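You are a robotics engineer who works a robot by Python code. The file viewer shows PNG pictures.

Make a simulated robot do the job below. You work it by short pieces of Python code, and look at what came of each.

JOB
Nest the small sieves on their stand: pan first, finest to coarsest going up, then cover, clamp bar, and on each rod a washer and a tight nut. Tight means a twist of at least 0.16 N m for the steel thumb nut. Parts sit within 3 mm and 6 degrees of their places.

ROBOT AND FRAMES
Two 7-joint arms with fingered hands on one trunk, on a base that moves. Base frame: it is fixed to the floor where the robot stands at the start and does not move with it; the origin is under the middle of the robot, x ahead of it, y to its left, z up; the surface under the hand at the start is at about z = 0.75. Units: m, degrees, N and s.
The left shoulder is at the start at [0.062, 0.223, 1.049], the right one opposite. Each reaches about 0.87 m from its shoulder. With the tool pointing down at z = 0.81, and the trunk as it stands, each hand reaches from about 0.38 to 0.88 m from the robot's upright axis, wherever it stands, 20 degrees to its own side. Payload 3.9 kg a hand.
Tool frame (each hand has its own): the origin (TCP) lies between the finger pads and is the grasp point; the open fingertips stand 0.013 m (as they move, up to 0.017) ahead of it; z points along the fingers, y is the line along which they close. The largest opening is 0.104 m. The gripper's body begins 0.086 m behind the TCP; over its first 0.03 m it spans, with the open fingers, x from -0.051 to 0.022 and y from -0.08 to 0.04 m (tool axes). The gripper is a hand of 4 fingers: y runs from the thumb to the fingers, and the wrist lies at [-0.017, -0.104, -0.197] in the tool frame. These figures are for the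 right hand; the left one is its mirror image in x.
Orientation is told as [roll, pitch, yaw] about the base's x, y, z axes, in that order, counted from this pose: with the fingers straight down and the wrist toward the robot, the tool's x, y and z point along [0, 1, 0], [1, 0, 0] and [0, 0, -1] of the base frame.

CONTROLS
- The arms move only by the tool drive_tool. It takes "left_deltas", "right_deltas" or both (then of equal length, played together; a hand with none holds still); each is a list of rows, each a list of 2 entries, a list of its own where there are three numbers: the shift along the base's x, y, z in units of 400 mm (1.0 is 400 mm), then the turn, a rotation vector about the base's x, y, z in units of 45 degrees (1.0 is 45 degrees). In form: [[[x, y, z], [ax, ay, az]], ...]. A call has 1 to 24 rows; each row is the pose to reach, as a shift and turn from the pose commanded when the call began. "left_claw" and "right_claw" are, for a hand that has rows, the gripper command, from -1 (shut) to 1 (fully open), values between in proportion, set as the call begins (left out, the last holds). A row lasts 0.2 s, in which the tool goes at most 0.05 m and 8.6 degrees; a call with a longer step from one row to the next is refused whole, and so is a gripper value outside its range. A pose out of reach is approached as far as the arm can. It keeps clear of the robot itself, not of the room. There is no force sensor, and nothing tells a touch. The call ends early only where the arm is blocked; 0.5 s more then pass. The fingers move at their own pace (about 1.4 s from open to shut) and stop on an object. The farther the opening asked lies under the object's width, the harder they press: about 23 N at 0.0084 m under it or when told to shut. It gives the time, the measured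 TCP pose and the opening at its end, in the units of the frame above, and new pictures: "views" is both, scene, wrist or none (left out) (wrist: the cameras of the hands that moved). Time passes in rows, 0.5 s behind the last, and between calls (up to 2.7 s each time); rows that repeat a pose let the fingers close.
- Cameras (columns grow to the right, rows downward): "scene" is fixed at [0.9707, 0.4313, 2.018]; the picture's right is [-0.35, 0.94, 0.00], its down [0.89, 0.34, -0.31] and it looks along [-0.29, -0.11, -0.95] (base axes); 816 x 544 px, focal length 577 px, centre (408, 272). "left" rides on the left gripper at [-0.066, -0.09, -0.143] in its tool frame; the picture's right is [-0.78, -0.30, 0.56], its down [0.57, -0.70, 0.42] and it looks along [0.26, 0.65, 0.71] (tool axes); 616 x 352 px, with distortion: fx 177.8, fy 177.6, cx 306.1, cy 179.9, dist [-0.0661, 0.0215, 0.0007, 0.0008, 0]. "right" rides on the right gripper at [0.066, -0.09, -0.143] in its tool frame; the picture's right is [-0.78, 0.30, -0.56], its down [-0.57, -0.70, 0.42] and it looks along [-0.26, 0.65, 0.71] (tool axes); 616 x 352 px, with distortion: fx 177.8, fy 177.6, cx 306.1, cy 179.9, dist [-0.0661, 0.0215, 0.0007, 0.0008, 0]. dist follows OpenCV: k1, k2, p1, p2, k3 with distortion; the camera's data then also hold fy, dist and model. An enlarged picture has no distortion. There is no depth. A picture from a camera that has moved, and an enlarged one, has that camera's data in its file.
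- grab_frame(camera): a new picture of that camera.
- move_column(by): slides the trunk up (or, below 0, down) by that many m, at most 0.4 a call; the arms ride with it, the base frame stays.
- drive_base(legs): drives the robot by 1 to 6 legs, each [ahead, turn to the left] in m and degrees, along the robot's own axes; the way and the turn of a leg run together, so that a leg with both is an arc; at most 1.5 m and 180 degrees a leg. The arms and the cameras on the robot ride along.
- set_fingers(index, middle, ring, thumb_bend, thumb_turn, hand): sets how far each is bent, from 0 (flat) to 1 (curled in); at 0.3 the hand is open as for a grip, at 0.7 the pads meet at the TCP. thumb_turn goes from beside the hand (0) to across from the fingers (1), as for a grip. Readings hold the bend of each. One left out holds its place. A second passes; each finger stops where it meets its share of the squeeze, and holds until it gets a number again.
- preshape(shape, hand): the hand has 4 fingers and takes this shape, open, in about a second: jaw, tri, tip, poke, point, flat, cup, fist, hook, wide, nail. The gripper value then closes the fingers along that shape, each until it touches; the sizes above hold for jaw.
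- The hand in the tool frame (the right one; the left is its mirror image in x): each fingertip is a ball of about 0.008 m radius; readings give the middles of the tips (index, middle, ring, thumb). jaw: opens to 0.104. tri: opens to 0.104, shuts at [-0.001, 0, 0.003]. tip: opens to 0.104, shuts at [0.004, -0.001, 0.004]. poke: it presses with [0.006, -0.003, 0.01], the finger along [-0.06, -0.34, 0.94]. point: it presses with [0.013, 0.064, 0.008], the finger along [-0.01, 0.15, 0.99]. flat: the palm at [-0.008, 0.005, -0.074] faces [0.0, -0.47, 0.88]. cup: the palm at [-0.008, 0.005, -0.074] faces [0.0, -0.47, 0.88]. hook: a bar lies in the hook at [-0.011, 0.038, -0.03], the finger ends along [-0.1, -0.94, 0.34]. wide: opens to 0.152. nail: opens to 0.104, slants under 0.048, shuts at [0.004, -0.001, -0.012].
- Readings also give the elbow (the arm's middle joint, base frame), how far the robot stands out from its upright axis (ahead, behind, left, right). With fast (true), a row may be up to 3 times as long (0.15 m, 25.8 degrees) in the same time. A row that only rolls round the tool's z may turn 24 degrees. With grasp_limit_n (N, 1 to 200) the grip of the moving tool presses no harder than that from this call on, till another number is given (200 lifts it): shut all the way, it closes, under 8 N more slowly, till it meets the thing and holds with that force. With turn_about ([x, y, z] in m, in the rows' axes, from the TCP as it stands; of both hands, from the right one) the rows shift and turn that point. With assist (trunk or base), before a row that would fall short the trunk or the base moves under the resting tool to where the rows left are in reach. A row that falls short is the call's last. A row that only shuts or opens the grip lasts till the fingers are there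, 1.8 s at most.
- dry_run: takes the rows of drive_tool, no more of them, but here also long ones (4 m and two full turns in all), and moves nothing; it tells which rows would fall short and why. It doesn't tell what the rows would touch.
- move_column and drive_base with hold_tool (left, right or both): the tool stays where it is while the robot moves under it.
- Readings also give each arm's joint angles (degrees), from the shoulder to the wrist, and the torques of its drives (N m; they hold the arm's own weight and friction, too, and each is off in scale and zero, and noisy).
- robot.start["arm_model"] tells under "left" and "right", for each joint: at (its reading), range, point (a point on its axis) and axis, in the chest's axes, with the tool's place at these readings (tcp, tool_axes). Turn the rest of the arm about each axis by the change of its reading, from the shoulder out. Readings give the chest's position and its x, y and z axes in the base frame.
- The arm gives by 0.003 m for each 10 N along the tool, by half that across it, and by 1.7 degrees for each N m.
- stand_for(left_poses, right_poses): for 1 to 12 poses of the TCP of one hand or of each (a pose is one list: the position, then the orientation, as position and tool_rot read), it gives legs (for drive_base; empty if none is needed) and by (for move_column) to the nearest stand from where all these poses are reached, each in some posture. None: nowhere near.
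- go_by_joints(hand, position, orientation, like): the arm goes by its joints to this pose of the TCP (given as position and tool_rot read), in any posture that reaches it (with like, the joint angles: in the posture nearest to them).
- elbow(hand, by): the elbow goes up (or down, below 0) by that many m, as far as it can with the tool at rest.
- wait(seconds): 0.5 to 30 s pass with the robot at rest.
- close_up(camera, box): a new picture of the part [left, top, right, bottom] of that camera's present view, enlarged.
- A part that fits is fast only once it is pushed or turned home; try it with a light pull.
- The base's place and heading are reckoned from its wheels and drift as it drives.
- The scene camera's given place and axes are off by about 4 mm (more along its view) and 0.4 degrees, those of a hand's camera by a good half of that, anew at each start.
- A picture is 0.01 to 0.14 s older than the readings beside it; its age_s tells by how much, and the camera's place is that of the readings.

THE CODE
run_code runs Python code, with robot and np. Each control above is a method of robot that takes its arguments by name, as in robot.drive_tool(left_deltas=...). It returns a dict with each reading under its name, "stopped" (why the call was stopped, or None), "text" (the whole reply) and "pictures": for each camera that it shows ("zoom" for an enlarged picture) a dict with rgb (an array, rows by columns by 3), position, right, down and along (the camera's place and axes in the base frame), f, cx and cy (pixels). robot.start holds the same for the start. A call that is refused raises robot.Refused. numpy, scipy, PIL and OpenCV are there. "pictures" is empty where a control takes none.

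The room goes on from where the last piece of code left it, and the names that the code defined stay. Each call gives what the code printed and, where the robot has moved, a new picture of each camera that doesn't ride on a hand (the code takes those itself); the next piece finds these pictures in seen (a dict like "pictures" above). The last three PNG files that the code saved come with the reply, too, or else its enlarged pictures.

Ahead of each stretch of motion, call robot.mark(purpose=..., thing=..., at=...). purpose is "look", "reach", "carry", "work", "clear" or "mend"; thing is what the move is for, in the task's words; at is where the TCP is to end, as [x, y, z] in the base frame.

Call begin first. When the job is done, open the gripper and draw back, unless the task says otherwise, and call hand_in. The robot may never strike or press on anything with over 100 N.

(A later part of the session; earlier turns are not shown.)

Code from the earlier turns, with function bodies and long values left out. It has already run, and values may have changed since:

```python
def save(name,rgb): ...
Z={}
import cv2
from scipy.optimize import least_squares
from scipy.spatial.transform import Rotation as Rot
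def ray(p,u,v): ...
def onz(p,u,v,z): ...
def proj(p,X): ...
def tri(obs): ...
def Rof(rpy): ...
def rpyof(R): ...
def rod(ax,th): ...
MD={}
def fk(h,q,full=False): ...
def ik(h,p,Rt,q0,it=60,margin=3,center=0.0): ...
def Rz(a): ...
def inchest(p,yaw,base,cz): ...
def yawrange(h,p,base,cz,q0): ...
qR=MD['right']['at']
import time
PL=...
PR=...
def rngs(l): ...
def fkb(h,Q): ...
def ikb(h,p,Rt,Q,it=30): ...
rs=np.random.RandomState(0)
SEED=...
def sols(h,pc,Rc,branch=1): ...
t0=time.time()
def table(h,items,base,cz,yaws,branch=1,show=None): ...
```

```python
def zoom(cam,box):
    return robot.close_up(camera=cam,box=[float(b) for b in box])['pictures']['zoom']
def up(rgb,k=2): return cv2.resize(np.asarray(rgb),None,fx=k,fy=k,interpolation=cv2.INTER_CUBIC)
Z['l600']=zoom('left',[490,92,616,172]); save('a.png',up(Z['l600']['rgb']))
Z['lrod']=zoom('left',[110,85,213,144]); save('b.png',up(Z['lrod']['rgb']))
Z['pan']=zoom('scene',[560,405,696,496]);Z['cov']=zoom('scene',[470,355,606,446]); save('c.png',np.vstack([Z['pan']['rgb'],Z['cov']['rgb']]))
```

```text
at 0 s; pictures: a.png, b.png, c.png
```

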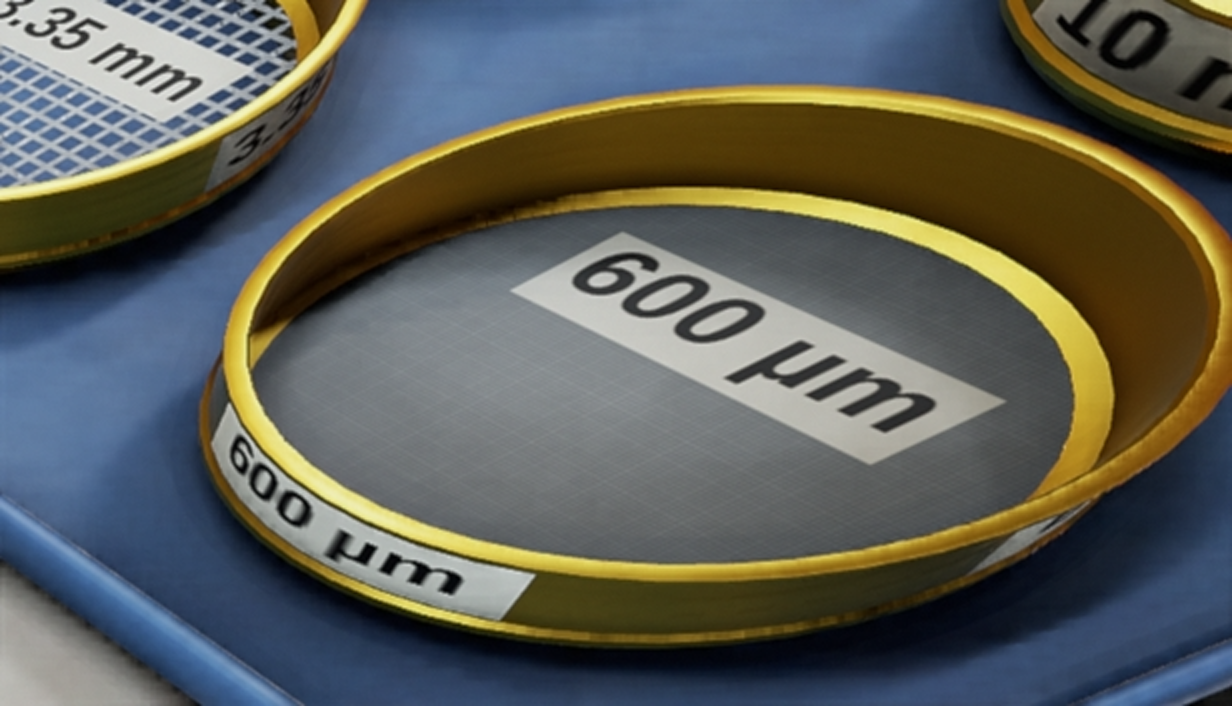

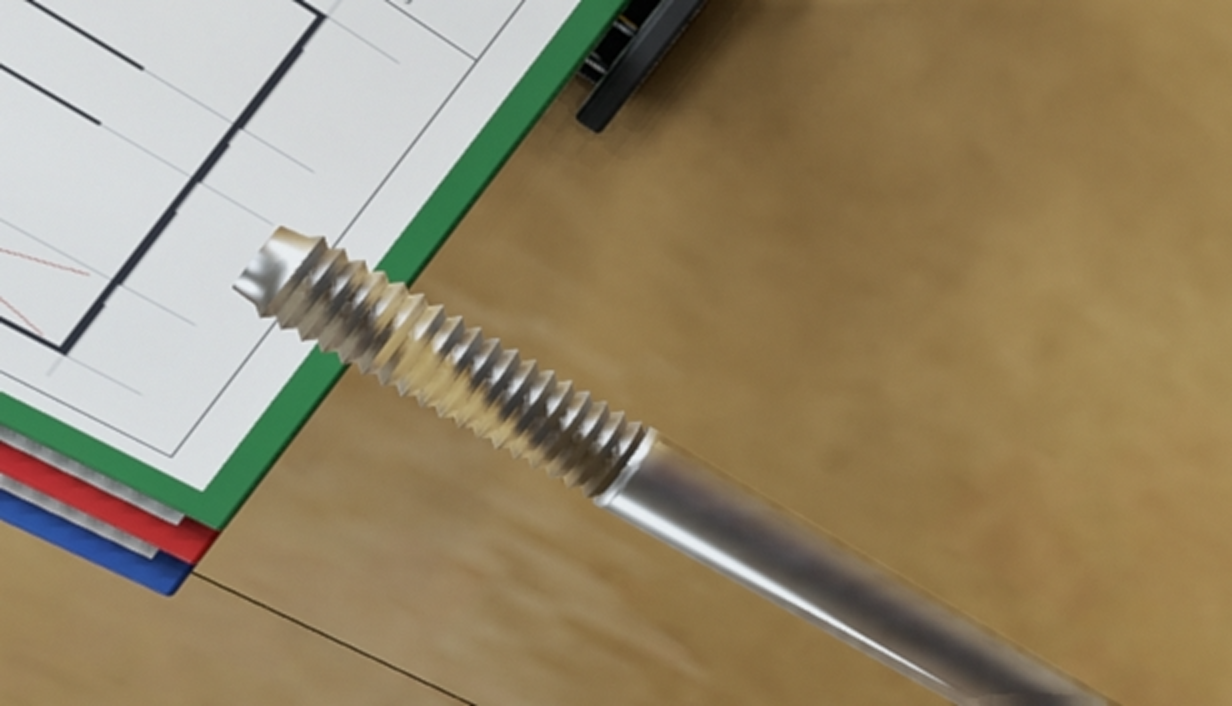

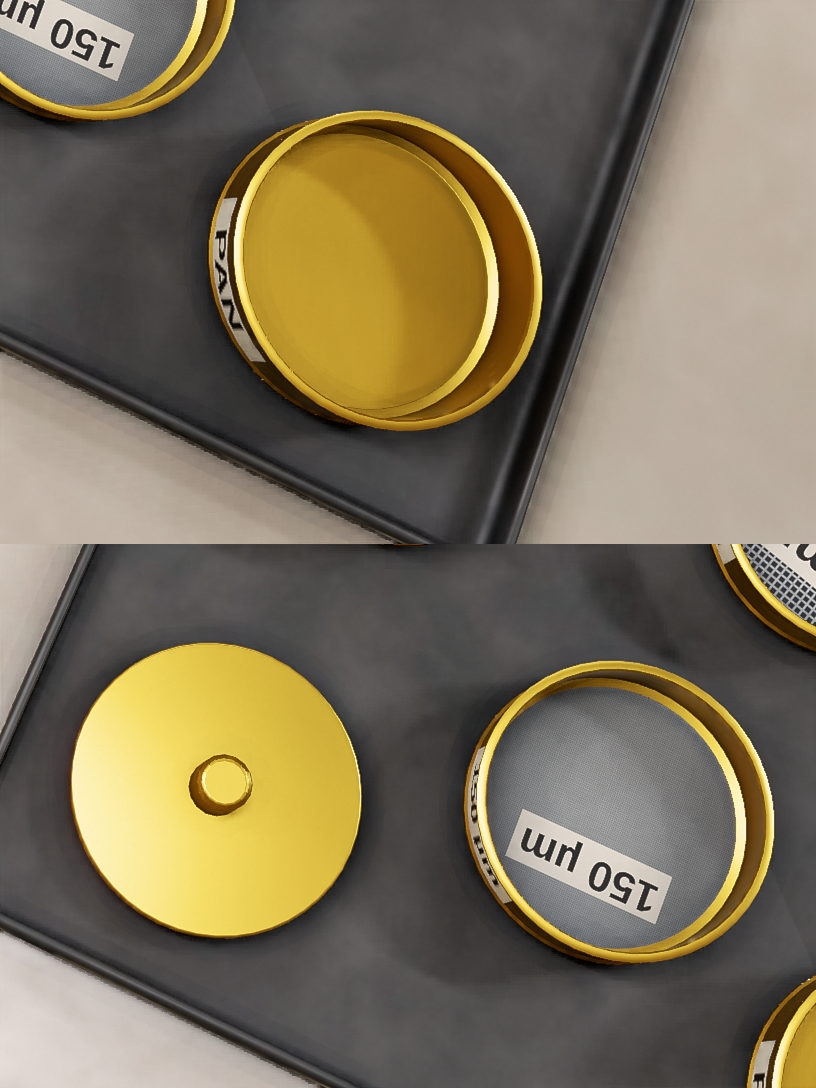

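```python
def mosaic(cam,box=None,k=3.0):
    Wd,Hd=(816,544) if cam=='scene' else (616,352)
    if box is None: box=[0,0,Wd,Hd]
    box=[max(0,box[0]),max(0,box[1]),min(Wd,box[2]),min(Hd,box[3])]
    tw,th=Wd/k,Hd/k
    if cam!='scene': tw*=0.85;th*=0.85
    nx=max(1,int(np.ceil((box[2]-box[0]-tw)/(tw*0.92)))+1);ny=max(1,int(np.ceil((box[3]-box[1]-th)/(th*0.92)))+1)
    xs=np.linspace(box[0],box[2]-tw,nx) if nx>1 else [np.clip((box[0]+box[2]-tw)/2,0,Wd-tw)]
    ys=np.linspace(box[1],box[3]-th,ny) if ny>1 else [np.clip((box[1]+box[3]-th)/2,0,Hd-th)]
    T=[zoom(cam,[x,y,x+tw,y+th]) for y in ys for x in xs]
    f=(576.9 if cam=='scene' else 177.8)*k
    ext=np.array([[(0-t['cx'])/t['f'],(0-t['cy'])/t['f'],(Wd-1-t['cx'])/t['f'],(Hd-1-t['cy'])/t['f']] for t in T])
    x0,y0=ext[:,:2].min(0);x1,y1=ext[:,2:].max(0)
    cx,cy=-x0*f,-y0*f;Wm,Hm=int((x1-x0)*f),int((y1-y0)*f)
    acc=np.zeros((Hm,Wm,3),np.float32);ws=np.zeros((Hm,Wm),np.float32)
    wy=np.minimum(np.arange(Hd),np.arange(Hd)[::-1]);wx=np.minimum(np.arange(Wd),np.arange(Wd)[::-1])
    w0=(np.clip(np.outer(wy-1.,np.ones(Wd)),0,None)*np.clip(np.outer(np.ones(Hd),wx-1.),0,None)).astype(np.float32)**2
    for t in T:
        s=f/t['f'];M=np.array([[s,0,cx-s*t['cx']],[0,s,cy-s*t['cy']]])
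        w=cv2.warpAffine(w0,M,(Wm,Hm));acc+=cv2.warpAffine(t['rgb'].astype(np.float32),M,(Wm,Hm),flags=cv2.INTER_CUBIC,borderMode=cv2.BORDER_REPLICATE)*w[...,None];ws+=w
    p={kk:np.array(T[0][kk]) for kk in('position','right','down','along')}
    p.update(f=f,cx=cx,cy=cy,rgb=np.clip(acc/np.maximum(ws,1e-6)[...,None],0,255).astype(np.uint8),cam=cam)
    return p
t0=time.time()
V={}
V['S0']=mosaic('scene',[130,80,720,520],5);print(time.time()-t0,V['S0']['rgb'].shape)
V['L0']=mosaic('left',None,3);print(time.time()-t0,V['L0']['rgb'].shape)
V['R0']=mosaic('right',[0,0,360,352],3);print(time.time()-t0,V['R0']['rgb'].shape)
save('a.png',cv2.resize(V['L0']['rgb'],None,fx=0.7,fy=0.7,interpolation=cv2.INTER_AREA))
```

```text
33.601134300231934 (2199, 2949, 3)
51.700318574905396 (1112, 1910, 3)
63.85370635986328 (1113, 1129, 3)
at 0 s; pictures: a.png
```

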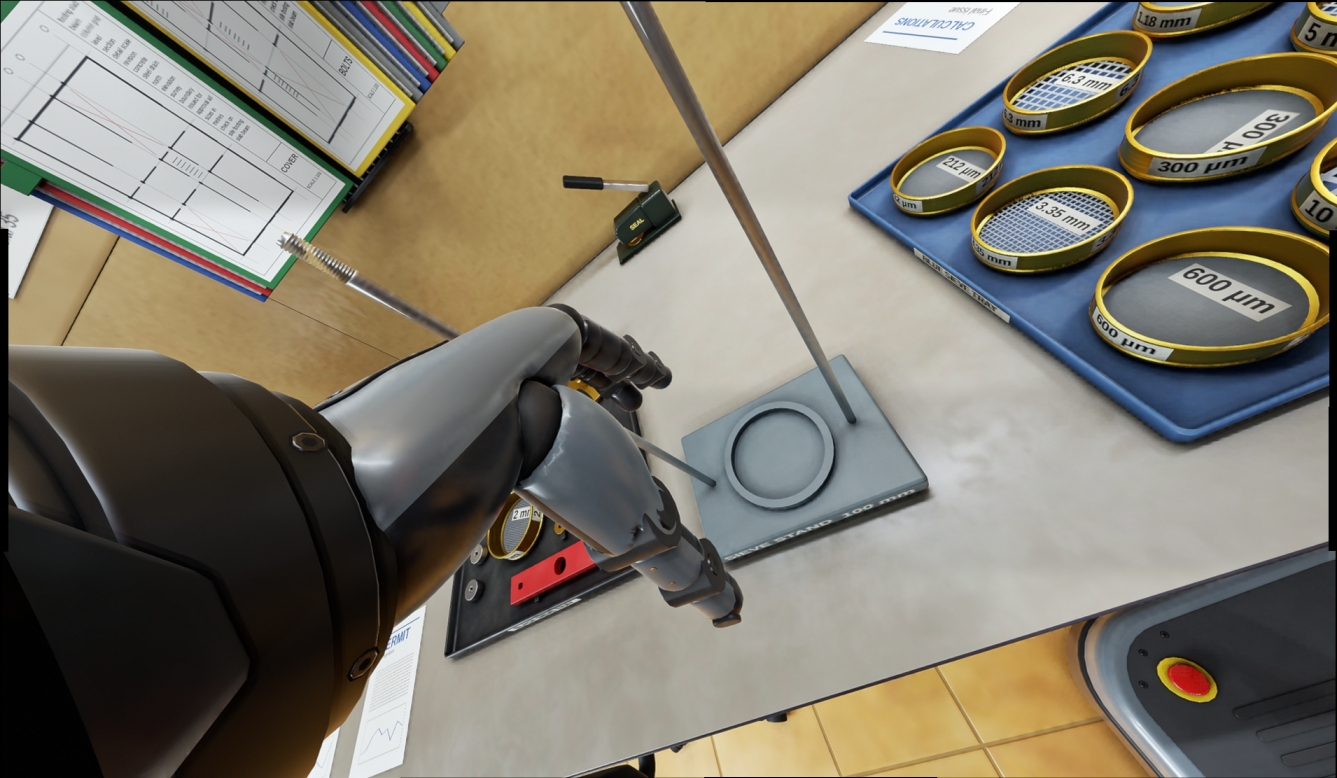

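```python
robot.mark(purpose='reach',thing='pan',at=[0.45,0.71,1.2])
r=robot.move_column(by=0.2); print(r['stopped'],r['left_position'],r['right_position'],r['left_elbow'],r['right_elbow'])
if r['stopped'] is None and r['left_position'][2]>1.19:
    r=robot.drive_base(legs=[[-0.06,90],[0.379,0],[0.085,-98]])
    print(r['text'])
```

```text
None [0.3826, 0.378, 1.1979] [0.5926, -0.0563, 1.2482] [0.0218, 0.507, 1.197] [0.3418, -0.3578, 1.3209]
clock: 13.4
left_position: [0.4676, 0.6869, 1.2002]
left_tool_rot: [0.0, 0.1, -10.3]
left_opening: 0.1037
left_shape: jaw
left_bend: [0.3, 0.3, 0.3, 0.3, 0.98]
left_fingertips: [[-0.0113, 0.059, 0.0031], [0.0114, 0.06, 0.004], [0.0354, 0.0597, -0.0003], [-0.0002, -0.0606, 0.0016]]
left_joint angles: [-22.6, 73.9, 57.9, 122.0, -93.2, 91.6, -166.2]
left_joint torques: [2.73, 9.51, 7.73, -0.01, 0.49, -0.66, -0.08]
left_elbow: [0.1382, 0.8755, 1.194]
right_position: [0.5955, 0.2215, 1.249]
right_tool_rot: [0.0, -0.1, -10.4]
right_opening: 0.1036
right_shape: jaw
right_bend: [0.3, 0.3, 0.3, 0.3, 0.98]
right_fingertips: [[0.0123, 0.0593, 0.003], [-0.0112, 0.0598, 0.0045], [-0.0352, 0.0599, 0.0004], [-0.0005, -0.06, 0.0015]]
right_joint angles: [88.2, 52.5, -48.7, 88.7, -112.1, 93.8, -130.1]
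right_joint torques: [18.26, 6.56, 7.84, -2.01, -0.03, -0.55, 0.11]
right_elbow: [0.2956, -0.03, 1.3179]
trunk travel left (down, up): [-0.698, 0.242]
robot x, y, heading: [0.0234, 0.3843, -10.4]
stands out: [0.669, 0.242, 0.567, 0.432]
chest position: [0.0254, 0.3853, 1.2462]
chest axes: [[0.9836, -0.1805, 0.0003], [0.1805, 0.9836, -0.0005], [-0.0002, 0.0006, 1.0]]
at 13 s; pictures: scene
```

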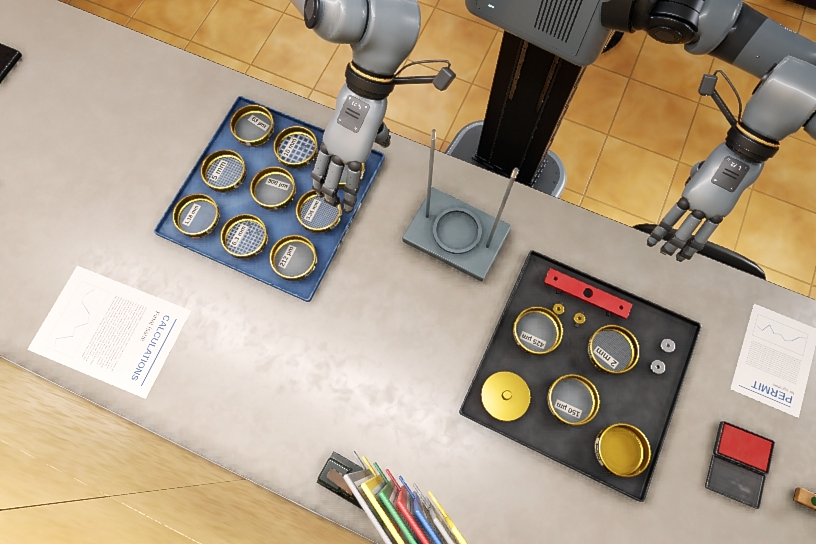

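```python
ST=r
def pose(h,r=None):
    r=r or ST
    return np.array(r[h+'_position'],float),Rof(r[h+'_tool_rot'])
for k,h in (('L0','left'),('R0','right')): V[k]['tool']=pose(h,robot.start)
V['L1']=mosaic('left',None,3);V['L1']['tool']=pose('left')
V['R1']=mosaic('right',None,3);V['R1']['tool']=pose('right')
V['S1']=mosaic('scene',[190,90,330,200],5)
for k,n in (('L1','a'),('R1','b')): save(n+'.png',cv2.resize(V[k]['rgb'],None,fx=0.7,fy=0.7,interpolation=cv2.INTER_AREA))
for k in ('L0','R0','L1','R1'):
    p,R=V[k]['tool'];print(k,R.T@(V[k]['position']-p),R.T@V[k]['right'],R.T@V[k]['along'])
```

```text
L0 [-0.067  -0.0908 -0.1413] [-0.7756 -0.2951  0.558 ] [0.2668 0.6477 0.7137]
R0 [ 0.0679 -0.0906 -0.1451] [-0.7754  0.2965 -0.5576] [-0.2646  0.6491  0.7131]
L1 [-0.0674 -0.0904 -0.1433] [-0.7752 -0.2968  0.5576] [0.2631 0.6509 0.7121]
R1 [ 0.0691 -0.0897 -0.1442] [-0.7757  0.2946 -0.5581] [-0.2665  0.6486  0.7129]
at 13 s; pictures: a.png, b.png
```

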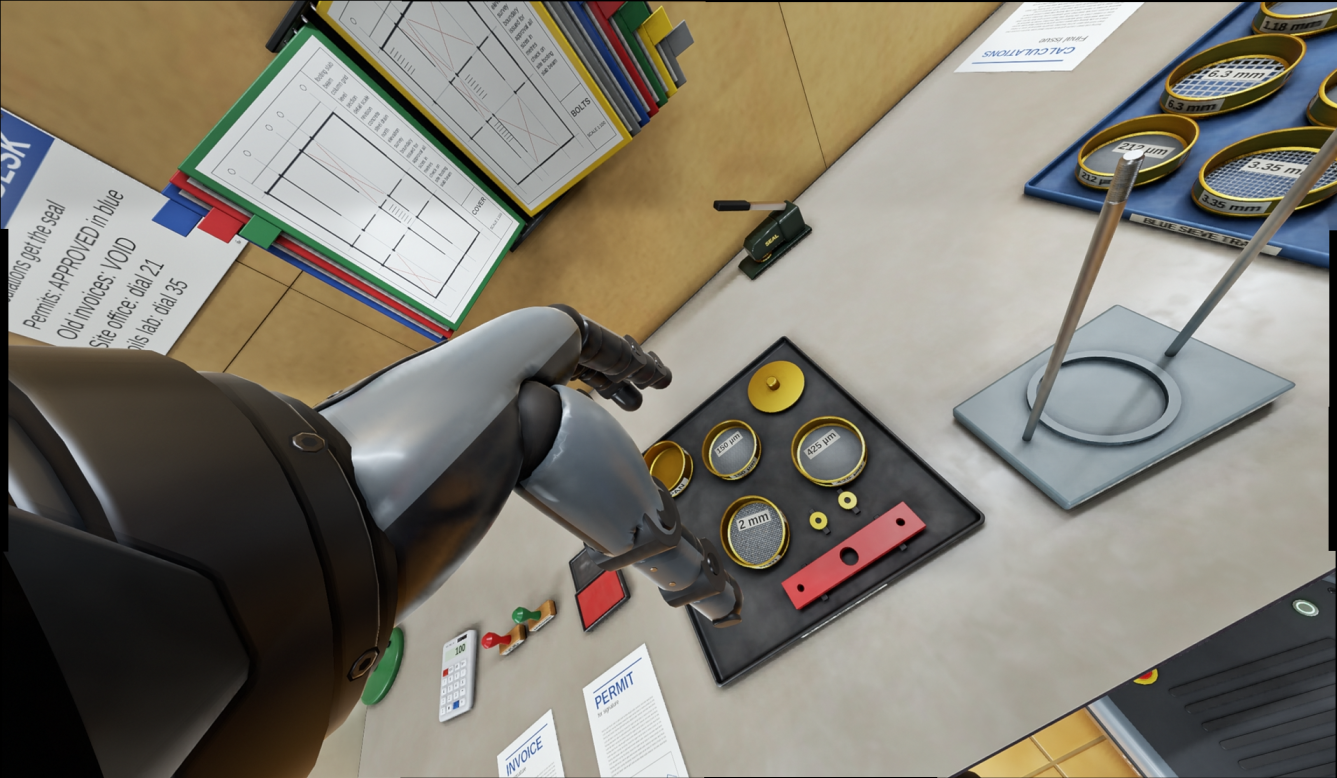

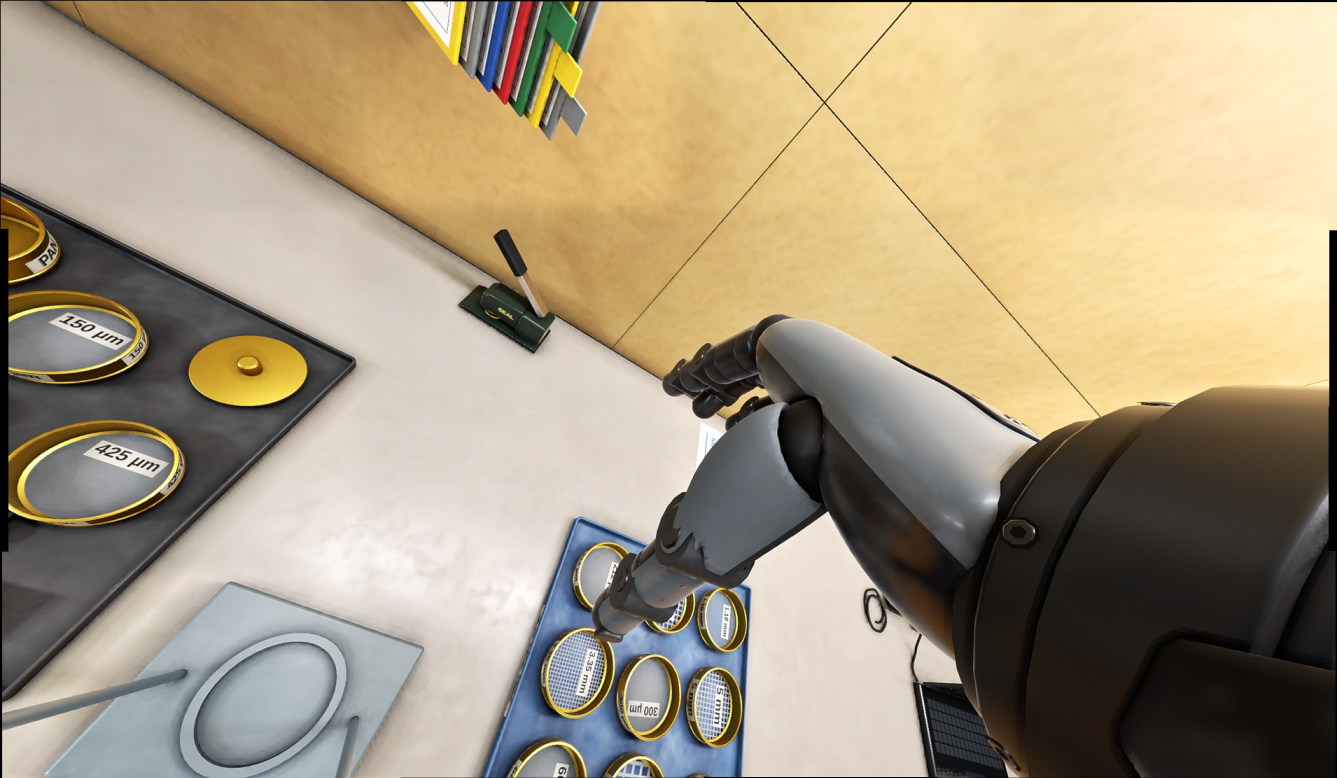

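```python
def conv(src,dst,u,v): return ((u-src['cx'])/src['f']*dst['f']+dst['cx'],(v-src['cy'])/src['f']*dst['f']+dst['cy'])
s=1/0.7
PT={ # name: {view:(u,v)}
'knob':{'L1':(771*s,382*s),'R1':(249*s,362*s),'S0':conv(Z['cov'],V['S0'],226,780-544)},
'barc':{'L1':(849*s,556*s),'L0':(559.5*s,565.5*s),'S0':conv(Z['e'],V['S0'],396,258)},
'barR':{'L1':(900*s,522*s),'S0':conv(Z['e'],V['S0'],174,160)},
'barL':{'L1':(800*s,587*s),'L0':(520.5*s,585.5*s),'S0':conv(Z['e'],V['S0'],620,357)},
'w1':{'L1':(847*s,500*s),'S0':conv(Z['e'],V['S0'],195,367)},
'w2':{'L1':(818*s,520*s),'S0':conv(Z['e'],V['S0'],338,431)},
'rodLb':{'L1':(1028*s,437*s),'R1':(182*s,674*s),'L0':(712*s,484*s),'S0':conv(Z['c'],V['S0'],496,404)},
'rodRb':{'L1':(1171*s,353*s),'R1':(354*s,719*s),'L0':(852*s,420*s),'S0':conv(Z['c'],V['S0'],303,309)},
'rodLt':{'L1':(1133*s,154*s),'L0':conv(Z['lrod'],V['L0'],256/2,257/2),'S0':conv(Z['c'],V['S0'],587,158)},
'cFR':{'L1':(1117*s,305*s),'R1':(424*s,648*s),'L0':(842*s,354*s),'S0':conv(Z['c'],V['S0'],224,376)},
'cFL':{'L1':(953*s,411*s),'R1':(230*s,582*s),'L0':(681*s,438*s),'S0':conv(Z['c'],V['S0'],482,503)},
'cNR':{'L1':(1296*s,384*s),'L0':(928*s,481*s),'S0':conv(Z['c'],V['S0'],319,214)},
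'blFL':{'L1':(1025*s,186*s),'R1':(579*s,518*s),'L0':(850*s,196*s),'R0':conv(dict(cx=306.1,cy=179.9,f=177.8),V['R0'],422/2,339/2),'S0':conv(Z['b'],V['S0'],505,518)},
'bkFR':{'L1':(783*s,338*s),'R1':(354*s,361*s),'S0':conv(Z['a'],V['S0'],167,347)},
'bkNL':{'L1':(721*s,684*s),'L0':(447*s,656*s),'S0':conv(Z['a'],V['S0'],651,168)},
's300':{'R1':(650*s,698*s),'S0':conv(Z['b'],V['S0'],415,241)},
's118':{'R1':(724*s,620*s),'S0':conv(Z['b'],V['S0'],223,308)},
}
for k in V: V[k]['frame']=0 if k in('S0','S1','L0','R0') else 1
def camfix(p,C):
    # C: dict scene/left/right -> 6 (shift in cam axes, rotvec in cam axes), 'fr' -> start frame to present frame
    M=np.array([p['right'],p['down'],p['along']]).T;U,_,Vt=np.linalg.svd(M);M=U@Vt
    d=C[p['cam']];pos=p['position']+M@d[:3];M=M@Rot.from_rotvec(d[3:]).as_matrix()
    if p.get('frame',1)==0 or p['cam']=='scene':
        f=C['fr'];c0=np.array([0.5,0.35,0]);Rf=Rz(np.degrees(f[2]));pos=Rf@(pos-c0)+c0+[f[0],f[1],0];M=Rf@M
    q=dict(p);q.update(position=pos,right=M[:,0],down=M[:,1],along=M[:,2]);return q
def unpackC(x): return dict(scene=x[0:6],left=x[6:12],right=x[12:18],fr=x[18:21])
prior=np.r_[[.004,.004,.008],[.007]*3,[.0025]*3,[.004]*3,[.0025]*3,[.004]*3,[.03,.03,.05]]
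names=list(PT)
X0=np.array([tri([(V[k],*uv) for k,uv in PT[n].items()])[0] for n in names])
def res(x):
    C=unpackC(x);X=x[21:].reshape(-1,3);cams={k:camfix(V[k],C) for k in V};o=[]
    for n,Xi in zip(names,X):
        for k,uv in PT[n].items(): o+=list((proj(cams[k],Xi)[0]-uv)/1.5)
    return np.r_[o,x[:21]/prior]
sol=least_squares(res,np.r_[np.zeros(21),X0.ravel()],loss='soft_l1',x_scale=0.001)
CAL=unpackC(sol.x);print(CAL);print(np.sqrt(np.mean(sol.fun**2)),np.abs(sol.fun).max())
for n,Xi in zip(names,sol.x[21:].reshape(-1,3)): print(n,Xi)
PX=dict(zip(names,sol.x[21:].reshape(-1,3)))
```

```text
{'scene': array([-0.005 ,  0.0006, -0.0058, -0.0002, -0.0007,  0.0008]), 'left': array([ 0.0002,  0.0016, -0.0011, -0.0004, -0.0007,  0.    ]), 'right': array([-0.0005, -0.0009,  0.0007,  0.0014,  0.0011, -0.0007]), 'fr': array([-0.0194, -0.002 ,  0.0077])}
0.6214750802238996 2.7745816942497186
knob [0.7603 0.5793 0.7791]
barc [0.4788 0.6803 0.7699]
barR [0.4727 0.6019 0.7695]
barL [0.4856 0.7579 0.7709]
w1 [0.5357 0.6301 0.7605]
w2 [0.5399 0.6801 0.7613]
rodLb [0.4569 0.432  0.7784]
rodRb [0.4368 0.2767 0.7765]
rodLt [0.4573 0.4311 1.1487]
cFR [0.5063 0.2418 0.7742]
cFL [0.5324 0.4472 0.7778]
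cNR [0.3594 0.2605 0.7727]
blFL [0.7179 0.0955 0.7595]
bkFR [0.8287 0.4996 0.7586]
bkNL [0.4556 0.9332 0.7645]
s300 [ 0.4931 -0.1001  0.7598]
s118 [ 0.6259 -0.238   0.7673]
at 13 s; pictures: none, as the robot has not moved
```

```python
from scipy.ndimage import map_coordinates, gaussian_filter
def chans(p):
    if 'yel' not in p:
        f=p['rgb'].astype(np.float32);f=cv2.GaussianBlur(f,(0,0),0.7)
        p['yel']=((f[...,0]+f[...,1])/2-f[...,2])/((f[...,0]+f[...,1])/2+f[...,2]+30)
        p['gry']=f.mean(2)/255
        p['red']=(f[...,0]-f[...,1])/(f[...,0]+f[...,1]+30)
    return p
def circ(c,R,ph,ax=None):
    e=np.c_[np.cos(ph),np.sin(ph),0*ph]
    if ax is not None: e=e@ax.T
    return np.array(c)+R*e,e
def torus_sil(cam,c,Rm,rb,ph,side,ax=None):
    P,e=circ(c,Rm,ph,ax);zz=np.array([0,0,1.]) if ax is None else ax[:,2]
    t=np.cross(zz,e);v=P-cam['position'];n=np.cross(t,v);n/=np.linalg.norm(n,axis=1)[:,None]
    n*=np.sign((n*e).sum(1))[:,None]
    return P+side*rb*n
def search(p,cam,P,Pout,ch,sign,w,thr):
    uv=proj(cam,P);n=proj(cam,Pout)-uv;n/=np.linalg.norm(n,axis=1)[:,None]+1e-12
    ts=np.arange(-w-1,w+1.01,0.25);S=uv[:,None]+ts[None,:,None]*n[:,None]
    im=chans(p)[ch];I=map_coordinates(im,[S[...,1],S[...,0]],order=1,mode='constant',cval=np.nan)
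    G=(I[:,6:]-I[:,:-6])/1.5;G=np.abs(G) if sign==0 else G*sign;tt=ts[3:-3]
    okk=~np.isnan(G).any(1);G=np.nan_to_num(G)
    i=np.argmax(G*np.exp(-0.5*(tt/w)**2),1);g=G[np.arange(len(G)),i]
    wgt=np.clip(G-0.6*g[:,None],0,None)*(np.abs(tt[None]-tt[i][:,None])<=2);off=(wgt*tt).sum(1)/(wgt.sum(1)+1e-9)
    ok=okk&(g>thr)&(i>0)&(i<len(tt)-1)
    return uv+off[:,None]*n,n,ok
def curve_normal_out(fun,ph,c):
    # point that lies off the curve along its picture normal is found in search via Pout; here outward = radial
    return fun(ph)
def edge_obs(p,cam,fun,ph,c,ch,sign,w,thr):
    P=fun(ph);uv=proj(cam,P);tg=proj(cam,fun(ph+1e-3))-uv;n=np.c_[tg[:,1],-tg[:,0]];n/=np.linalg.norm(n,axis=1)[:,None]
    n*=np.sign(((uv-proj(cam,c))*n).sum(1))[:,None]
    return search2(p,uv,n,ch,sign,w,thr)
def search2(p,uv,n,ch,sign,w,thr):
    ts=np.arange(-w-1,w+1.01,0.25);S=uv[:,None]+ts[None,:,None]*n[:,None]
    im=chans(p)[ch];I=map_coordinates(im,[S[...,1],S[...,0]],order=1,mode='constant',cval=np.nan)
    G=(I[:,6:]-I[:,:-6])/1.5;G=np.abs(G) if sign==0 else G*sign;tt=ts[3:-3]
    okk=~np.isnan(G).any(1);G=np.nan_to_num(G)
    i=np.argmax(G*np.exp(-0.5*(tt/w)**2),1);g=G[np.arange(len(G)),i]
    wgt=np.clip(G-0.6*g[:,None],0,None)*(np.abs(tt[None]-tt[i][:,None])<=2);off=(wgt*tt).sum(1)/(wgt.sum(1)+1e-9)
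    ok=okk&(g>thr)&(i>0)&(i<len(tt)-1)
    return uv+off[:,None]*n,n,ok
def overlay(p,cam,curves,pad=25,k=3,pts=None):
    U=[proj(cam,c) for c in curves];A=np.vstack(U)
    H,Wd=p['rgb'].shape[:2]
    x0,y0=np.maximum(A.min(0)-pad,0).astype(int);x1,y1=np.minimum(A.max(0)+pad,[Wd,H]).astype(int)
    if k is None: k=800/max(x1-x0,y1-y0)
    im=cv2.resize(p['rgb'][y0:y1,x0:x1],None,fx=k,fy=k,interpolation=cv2.INTER_CUBIC).copy()
    cols=[(255,0,0),(0,255,0),(0,255,255),(255,0,255),(255,255,255),(0,0,255)]
    for j,u in enumerate(U):
        for q in u:
            q=(q-[x0,y0]+0.5)*k-0.5;cv2.circle(im,(int(q[0]*16),int(q[1]*16)),20,cols[j%6],-1,cv2.LINE_AA,4)
    return im
def sheet(ims,h=500,cols=3):
    ims=[cv2.resize(i,(int(i.shape[1]*min(h/i.shape[0],h/i.shape[1])),int(i.shape[0]*min(h/i.shape[0],h/i.shape[1]))),interpolation=cv2.INTER_AREA) for i in ims]
    rows=(len(ims)+cols-1)//cols;o=np.zeros((rows*h,cols*h,3),np.uint8)
    for j,i in enumerate(ims): o[j//cols*h:j//cols*h+i.shape[0],j%cols*h:j%cols*h+i.shape[1]]=i
    return o
for k in V: chans(V[k])
cams={k:camfix(V[k],CAL) for k in V}
SV={}
zt=0.775
for n,(u,v) in {'425':(323,183),'2':(477,219),'150':(395,322)}.items(): SV[n]=onz(cams['S0'],*conv(Z['a'],V['S0'],u,v),zt)
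for n,(u,v) in {'63':(363,86),'10':(471,140),'600':(587,188),'5':(295,200),'300':(415,242),'3.35':(527,298),'1.18':(224,309),'6.3':(343,361),'212':(464,415)}.items(): SV[n]=onz(cams['S0'],*conv(Z['b'],V['S0'],u,v),zt)
PH=np.linspace(0,2*np.pi,72,endpoint=False)
ims=[]
for n,k in [('425','S0'),('425','L1'),('425','R1'),('3.35','S0'),('3.35','L0'),('3.35','R0')]:
    ims.append(overlay(V[k],cams[k],[torus_sil(cams[k],SV[n],0.052,0.0017,PH,1),circ(SV[n]-[0,0,0.022],0.046,PH)[0]],k=None))
save('a.png',sheet(ims))
```

```text
at 13 s; pictures: a.png
```

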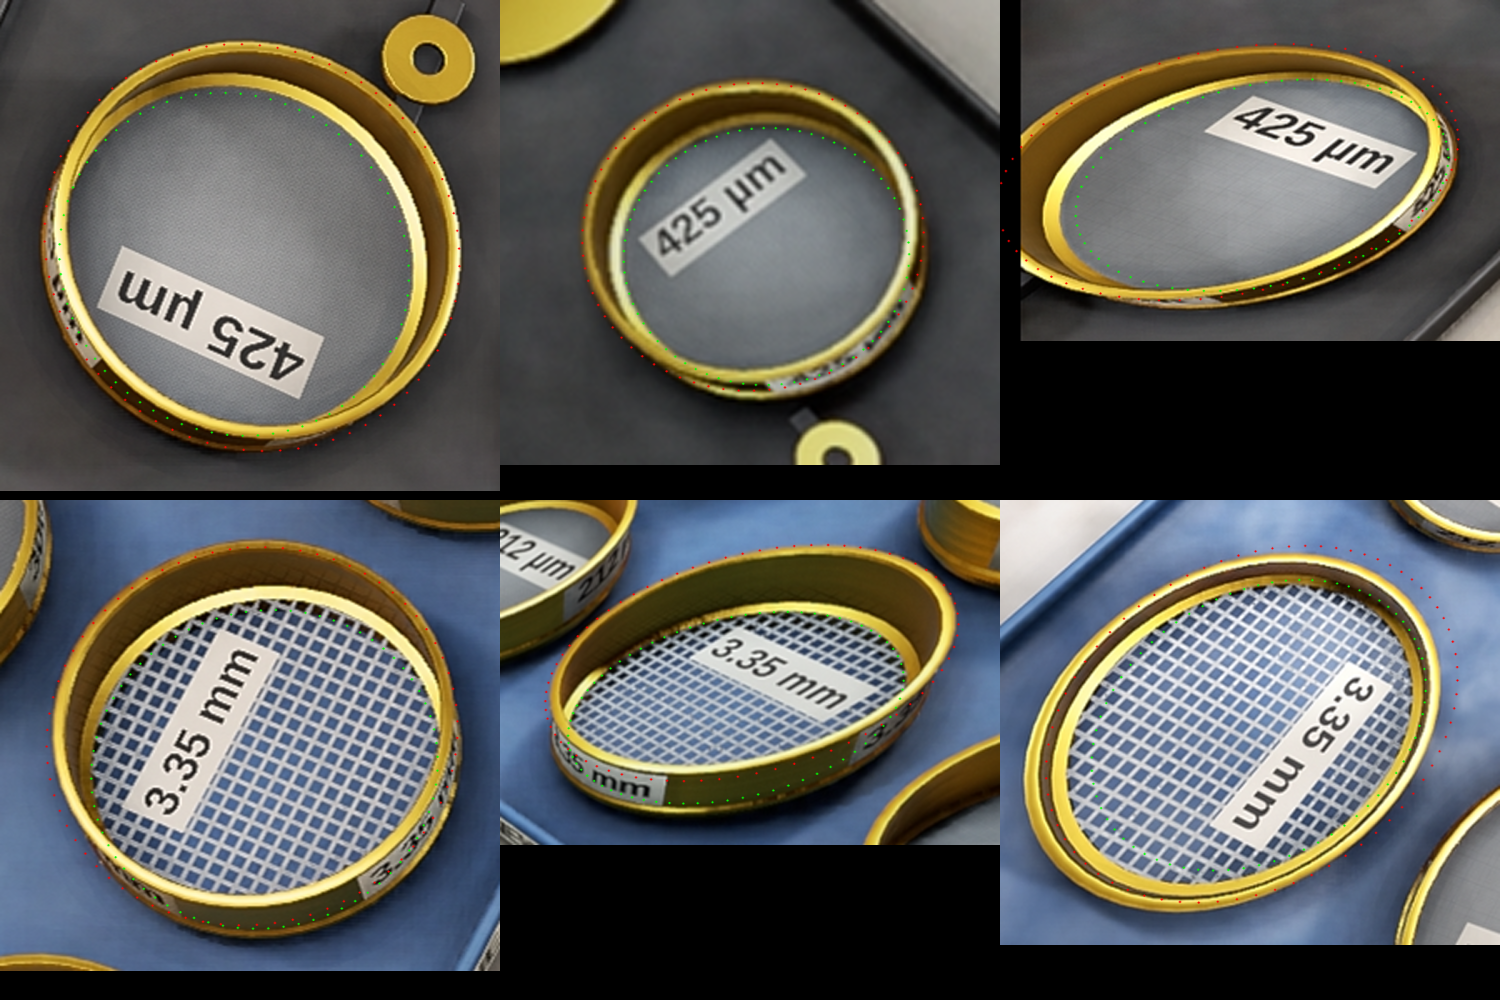

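```python
def inside(poly,pts):
    pl=poly.astype(np.float32).reshape(-1,1,2)
    return np.array([cv2.pointPolygonTest(pl,(float(a),float(b)),True) for a,b in pts])
G=dict(Rm=0.0512,rb=0.0016,zt=0.774,Rmesh=0.046,dm=0.024,Rl=0.051,dl=0.022,rl=0.0016)
def sieve_fun(kind,cam,c,G,ax=None):
    c=np.array(c);zz=np.array([0,0,1.]) if ax is None else ax[:,2]
    if kind=='A': return lambda ph:torus_sil(cam,c,G['Rm'],G['rb'],ph,1,ax)
    if kind=='B': return lambda ph:torus_sil(cam,c,G['Rm'],G['rb'],ph,-1,ax)
    if kind=='C': return lambda ph:circ(c-zz*G['dm'],G['Rmesh'],ph,ax)[0]
    if kind=='D': return lambda ph:torus_sil(cam,c-zz*G['dl'],G['Rl'],G['rl'],ph,1,ax)
def sieve_obs(p,cam,c,G,wmm,ax=None,kinds='ABCD',PH=PH,thr=0.035):
    if (np.array(c)-cam['position'])@cam['along']<0.06: return []
    F={k:sieve_fun(k,cam,c,G,ax) for k in 'ABCD'};U={k:proj(cam,F[k](PH)) for k in F}
    ppm=cam['f']/((np.array(c)-cam['position'])@cam['along'])/1000
    mg=1.0*ppm
    vis=dict(A=inside(U['D'],U['A'])<-mg,B=inside(U['C'],U['B'])>mg,C=inside(U['B'],U['C'])>mg,D=inside(U['A'],U['D'])<-mg)
    out=[]
    for k in kinds:
        if vis[k].sum()<3: continue
        ph=PH[vis[k]];cc=np.array(c)-(np.array([0,0,1.]) if ax is None else ax[:,2])*(0.022 if k in 'CD' else 0)
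        t,n,ok=edge_obs(p,cam,F[k],ph,cc,'yel',-1 if k in 'AD' else 1,max(2,wmm*ppm),thr)
        if ok.sum()>=3: out.append((k,ph[ok],t[ok],n[ok]))
    return out
SG=dict(x=0.447,y=0.3545,z=0.783,Ro=0.0585,Ri=0.0495,rr=0.004,lx=0.457,ly=0.4315,rx=0.4365,ry=0.2767,cvx=0.7603,cvy=0.5793,cvz=0.762,cvR=0.052)
def rod_fun(cam,xy,rr,side):
    def f(z):
        P=np.c_[np.full(len(z),xy[0]),np.full(len(z),xy[1]),z];v=P-cam['position'];n=np.c_[-v[:,1],v[:,0],0*z];n/=np.linalg.norm(n,axis=1)[:,None]
        return P+side*rr*n
    return f
ims=[]
for k in ('S0','L0','L1','R1'):
    c=[SG['x'],SG['y'],SG['z']]
    ims.append(overlay(V[k],cams[k],[circ(c,SG['Ro'],PH)[0],circ(c,SG['Ri'],PH)[0]]+[rod_fun(cams[k],xy,0.004,sd)(np.linspace(0.78,0.85,8)) for xy in ((SG['lx'],SG['ly']),(SG['rx'],SG['ry'])) for sd in(1,-1)],k=None))
save('a.png',sheet(ims,700,2))
```

```text
at 13 s; pictures: a.png
```

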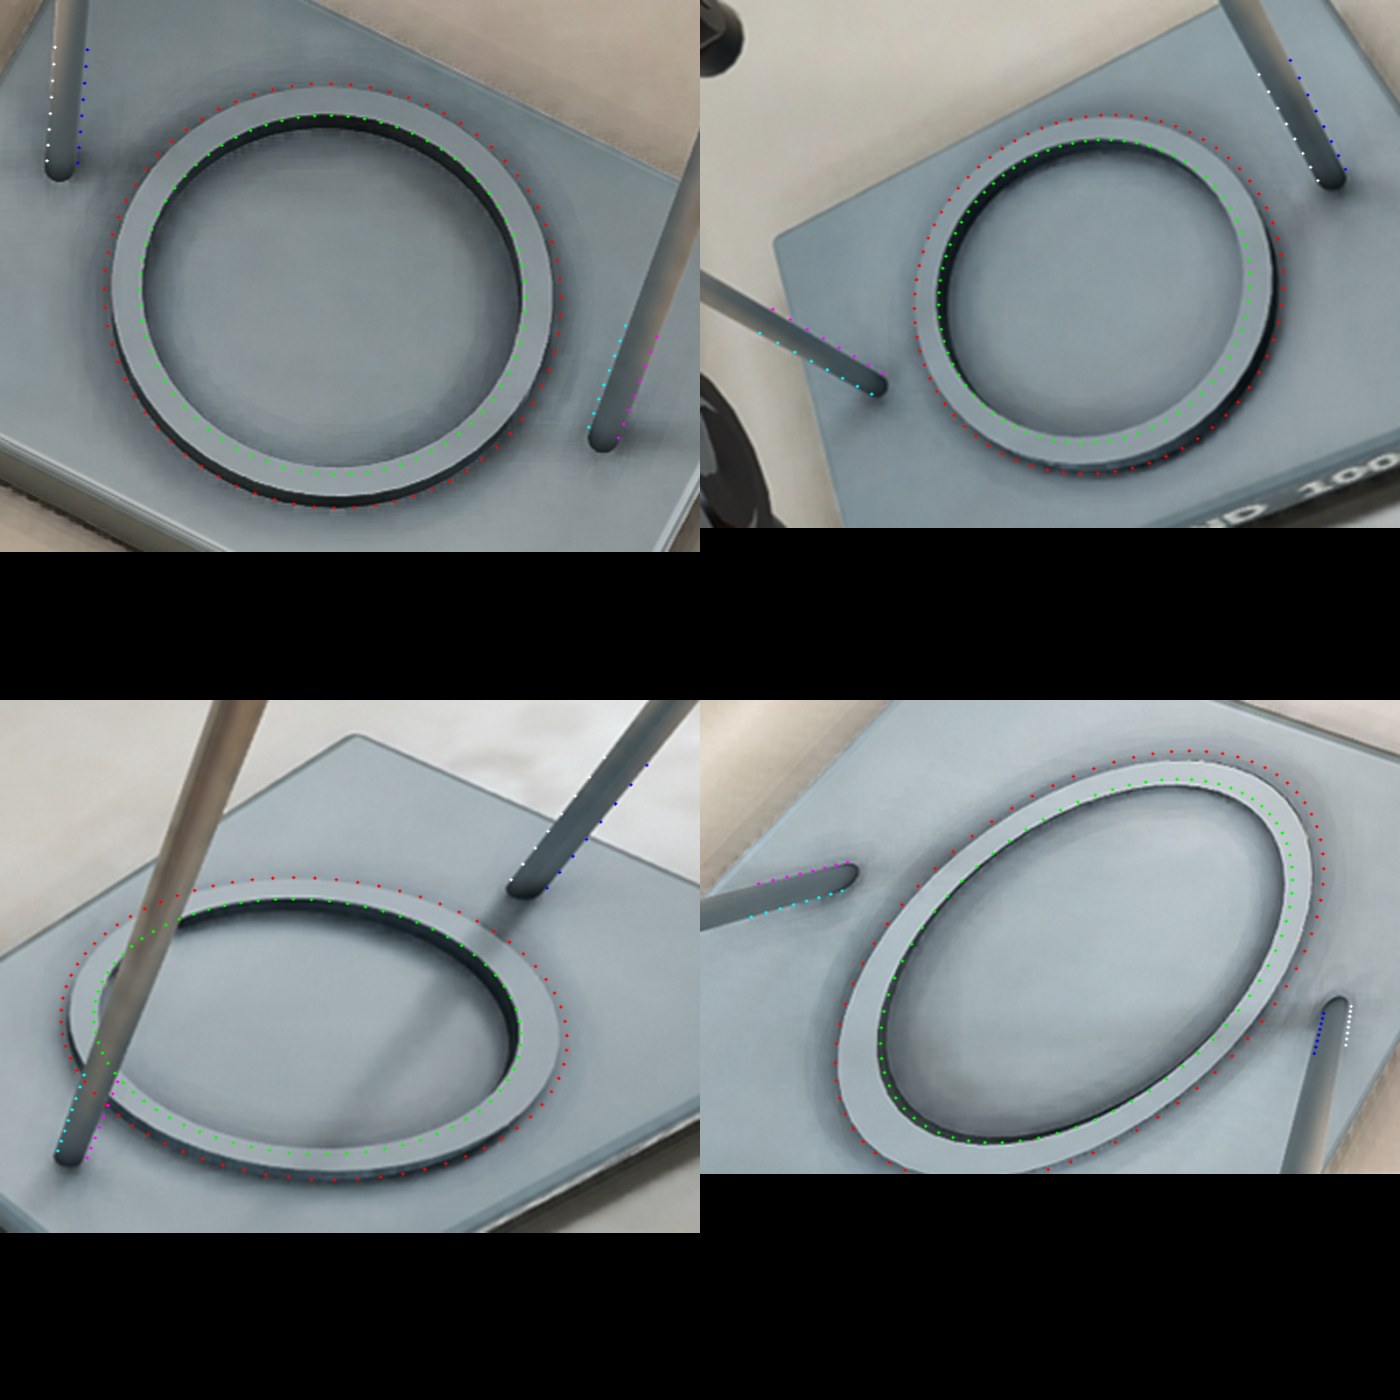

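```python
PAR={}
for i,n in enumerate(['scene','left','right']):
    for j in range(6): PAR[n+str(j)]=CAL[n][j]
for j in range(3): PAR['fr'+str(j)]=CAL['fr'][j]
PRI={k:(0,s) for k,s in zip(list(PAR),prior)}
PAR.update(G);PAR.update({'st_'+k:v for k,v in SG.items()});PAR['st_Ro']=0.057;PAR['st_Ri']=0.049
for n in SV: PAR[n+'_x'],PAR[n+'_y']=SV[n][:2]
for n in names:
    if n in('s300','s118'): continue
    for j in range(3): PAR['pt_'+n+str(j)]=PX[n][j]
def addview(k):
    chans(V[k])
    if V[k]['cam']!='scene':
        for j in range(6): PAR.setdefault('v'+k+str(j),0.);PRI['v'+k+str(j)]=(0,0.0005 if j<3 else 0.0012)
for k in V: addview(k)
def calof(P): return dict(scene=np.array([P['scene%d'%j] for j in range(6)]),left=np.array([P['left%d'%j] for j in range(6)]),right=np.array([P['right%d'%j] for j in range(6)]),fr=np.array([P['fr%d'%j] for j in range(3)]))
def camof(k,P):
    C=calof(P);p=V[k]
    if p['cam']!='scene': C[p['cam']]=C[p['cam']]+np.array([P['v'+k+str(j)] for j in range(6)])
    return camfix({kk:p[kk] for kk in('position','right','down','along','f','cx','cy','cam','frame')},C)
GONE={}   # view -> set of things no longer on their tray
def collect(P,wmm,views=None):
    O=[]
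    for k in views or V:
        p=V[k];cam=camof(k,P)
        for n in SV:
            if n in GONE.get(k,()): continue
            c=[P[n+'_x'],P[n+'_y'],P['zt']]
            ob=sieve_obs(p,cam,c,P,wmm)
            if sum(len(o[1]) for o in ob)<25: continue
            for kind,ph,t,nn in ob:
                O.append((k,n+kind,(lambda P,cam,n=n,kind=kind,ph=ph:sieve_fun(kind,cam,[P[n+'_x'],P[n+'_y'],P['zt']],P)(ph)),t,nn))
        c=np.array([P['st_x'],P['st_y'],P['st_z']]);d=(c-cam['position'])@cam['along']
        if d<0.05: continue
        ppm=cam['f']/d/1000
        if 'pan' not in GONE.get(k,()):
          for key,sg in(('st_Ro',-1),('st_Ri',1)):
            t,nn,ok=edge_obs(p,cam,lambda ph:circ(c,P[key],ph)[0],PH,c,'gry',sg,max(2,wmm*ppm),0.012)
            if ok.sum()>15: O.append((k,key,(lambda P,cam,key=key,ph=PH[ok]:circ([P['st_x'],P['st_y'],P['st_z']],P[key],ph)[0]),t[ok],nn[ok]))
        zs=np.linspace(0.79,1.10,32)
        for a in 'lr':
            for sd in(1,-1):
                f=rod_fun(cam,(P['st_%sx'%a],P['st_%sy'%a]),P['st_rr'],sd);X=f(zs);dd=(X-cam['position'])@cam['along'];good=dd>0.05
                uv=proj(cam,X);tg=proj(cam,f(zs+1e-3))-uv;nn=np.c_[tg[:,1],-tg[:,0]];nn/=np.linalg.norm(nn,axis=1)[:,None]
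                t,nn,ok=search2(p,uv,nn,'gry',0,max(2,min(wmm,1.5)*ppm),0.025);ok&=good
                if ok.sum()>5: O.append((k,'rod'+a,(lambda P,cam,a=a,sd=sd,z=zs[ok]:rod_fun(cam,(P['st_%sx'%a],P['st_%sy'%a]),P['st_rr'],sd)(z)),t[ok],nn[ok]))
    return O
def resid(P,O,detail=False):
    cs={k:camof(k,P) for k in V};o=[]
    for k,nm,f,t,nn in O: o.append(((proj(cs[k],f(P,cs[k]))-t)*nn).sum(1)/0.6)
    if detail: return o
    for n in names:
        if n in('s300','s118'): continue
        X=[P['pt_'+n+str(j)] for j in range(3)]
        for k,uv in PT[n].items(): o.append((proj(cs[k],X)[0]-uv)/2.0)
    return np.concatenate(o)
def solve(P,O,free,its=4,scale=1.0):
    P=dict(P)
    for it in range(its):
        r0=resid(P,O);J=np.zeros((len(r0),len(free)))
        for j,n in enumerate(free):
            Q=dict(P);Q[n]+=1e-5;J[:,j]=(resid(Q,O)-r0)/1e-5
        dx=np.zeros(len(free));pw=np.array([1/PRI[n][1]**2 if n in PRI else 1/0.05**2 for n in free]);pr=np.array([P[n]-PRI[n][0] if n in PRI else 0 for n in free])
        for ir in range(12):
            rr=r0+J@dx;w=0.3/(1+(rr/scale)**2)
            Hs=(J*w[:,None]).T@J+np.diag(pw);dx=-np.linalg.solve(Hs,(J*w[:,None]).T@r0+pw*pr)
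        for j,n in enumerate(free): P[n]+=dx[j]
        if np.abs(dx).max()<3e-4: break
    return P,dict(zip(free,np.sqrt(np.diag(np.linalg.inv(Hs))))),np.median(np.abs(rr))*0.6
t0=time.time()
free=[n for n in PAR if not n.startswith('st_cv')]
for wmm,sc in((5,3),(3,2),(1.5,1)):
    O=collect(PAR,wmm);PAR,SD,med=solve(PAR,O,free,1,sc);print(wmm,len(O),med,time.time()-t0)
def show(keys): print({k:(round(PAR[k],4),round(SD.get(k,0),4)) for k in keys})
show([k for k in PAR if not k.startswith('pt_') and not k.startswith('v')])
```

```text
5 202 0.45205797286508265 5.922069549560547
3 209 0.3970923752399176 12.2961905002594
1.5 208 0.3348293268944465 18.117363214492798
{'scene0': (np.float64(-0.0031), np.float64(0.0021)), 'scene1': (np.float64(0.0031), np.float64(0.0019)), 'scene2': (np.float64(-0.0013), np.float64(0.0027)), 'scene3': (np.float64(0.0043), np.float64(0.0006)), 'scene4': (np.float64(-0.001), np.float64(0.0008)), 'scene5': (np.float64(-0.002), np.float64(0.0023)), 'left0': (np.float64(-0.0001), np.float64(0.0017)), 'left1': (np.float64(0.0029), np.float64(0.0017)), 'left2': (np.float64(-0.0023), np.float64(0.0017)), 'left3': (np.float64(0.0001), np.float64(0.0016)), 'left4': (np.float64(0.0011), np.float64(0.0013)), 'left5': (np.float64(-0.0037), np.float64(0.0018)), 'right0': (np.float64(0.0008), np.float64(0.0017)), 'right1': (np.float64(-0.0011), np.float64(0.0017)), 'right2': (np.float64(0.0015), np.float64(0.0017)), 'right3': (np.float64(-0.0018), np.float64(0.0016)), 'right4': (np.float64(0.0008), np.float64(0.0014)), 'right5': (np.float64(0.0013), np.float64(0.0019)), 'fr0': (np.float64(-0.0186), np.float64(0.001)), 'fr1': (np.float64(-0.0013), np.float64(0.001)), 'fr2': (np.float64(0.0035), np.float64(0.0011)), 'Rm': (np.float64(0.0504), np.float64(0.0001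)), 'rb': (np.float64(0.002), np.float64(0.0)), 'zt': (np.float64(0.7818), np.float64(0.0021)), 'Rmesh': (np.float64(0.046), np.float64(0.0001)), 'dm': (np.float64(0.0234), np.float64(0.0001)), 'Rl': (np.float64(0.048), np.float64(0.0006)), 'dl': (np.float64(0.0217), np.float64(0.0003)), 'rl': (np.float64(0.0036), np.float64(0.0007)), 'st_x': (np.float64(0.4454), np.float64(0.0017)), 'st_y': (np.float64(0.3548), np.float64(0.0017)), 'st_z': (np.float64(0.7885), np.float64(0.0021)), 'st_Ro': (np.float64(0.0561), np.float64(0.0001)), 'st_Ri': (np.float64(0.0484), np.float64(0.0001)), 'st_rr': (np.float64(0.0039), np.float64(0.0)), 'st_lx': (np.float64(0.4556), np.float64(0.0017)), 'st_ly': (np.float64(0.4324), np.float64(0.0017)), 'st_rx': (np.float64(0.4352), np.float64(0.0018)), 'st_ry': (np.float64(0.2774), np.float64(0.0017)), 'st_cvx': (0.7603, 0), 'st_cvy': (0.5793, 0), 'st_cvz': (0.762, 0), 'st_cvR': (0.052, 0), '425_x': (np.float64(0.6017), np.float64(0.0017)), '425_y': (np.float64(0.5979), np.float64(0.0017)), '2_x': (np.float64(0.5822), np.float64(0.0018)), '2_y': (np.float64(0.7639), np.float64(0.0018)), '150_x': (np.float64(0.7172), np.float64(0.0018)), '150_y': (np.float64(0.7118), np.float64(0.0018)), '63_x': (np.float64(0.3576), np.float64(0.0025)), '63_y': (np.float64(-0.213), np.float64(0.0024)), '10_x': (np.float64(0.3746), np.float64(0.0022)), '10_y': (np.float64(-0.0872), np.float64(0.0022)), '600_x': (np.float64(0.382), np.float64(0.002)), '600_y': (np.float64(0.041), np.float64(0.002)), '5_x': (np.float64(0.4957), np.float64(0.0024)), '5_y': (np.float64(-0.2224), np.float64(0.0024)), '300_x': (np.float64(0.4955), np.float64(0.0022)), '300_y': (np.float64(-0.0915), np.float64(0.0022)), '3.35_x': (np.float64(0.5103), np.float64(0.002)), '3.35_y': (np.float64(0.0338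), np.float64(0.002)), '1.18_x': (np.float64(0.6239), np.float64(0.0025)), '1.18_y': (np.float64(-0.2295), np.float64(0.0024)), '6.3_x': (np.float64(0.6311), np.float64(0.0022)), '6.3_y': (np.float64(-0.1015), np.float64(0.0022)), '212_x': (np.float64(0.6384), np.float64(0.0021)), '212_y': (np.float64(0.0267), np.float64(0.002))}
at 13 s; pictures: none, as the robot has not moved
```

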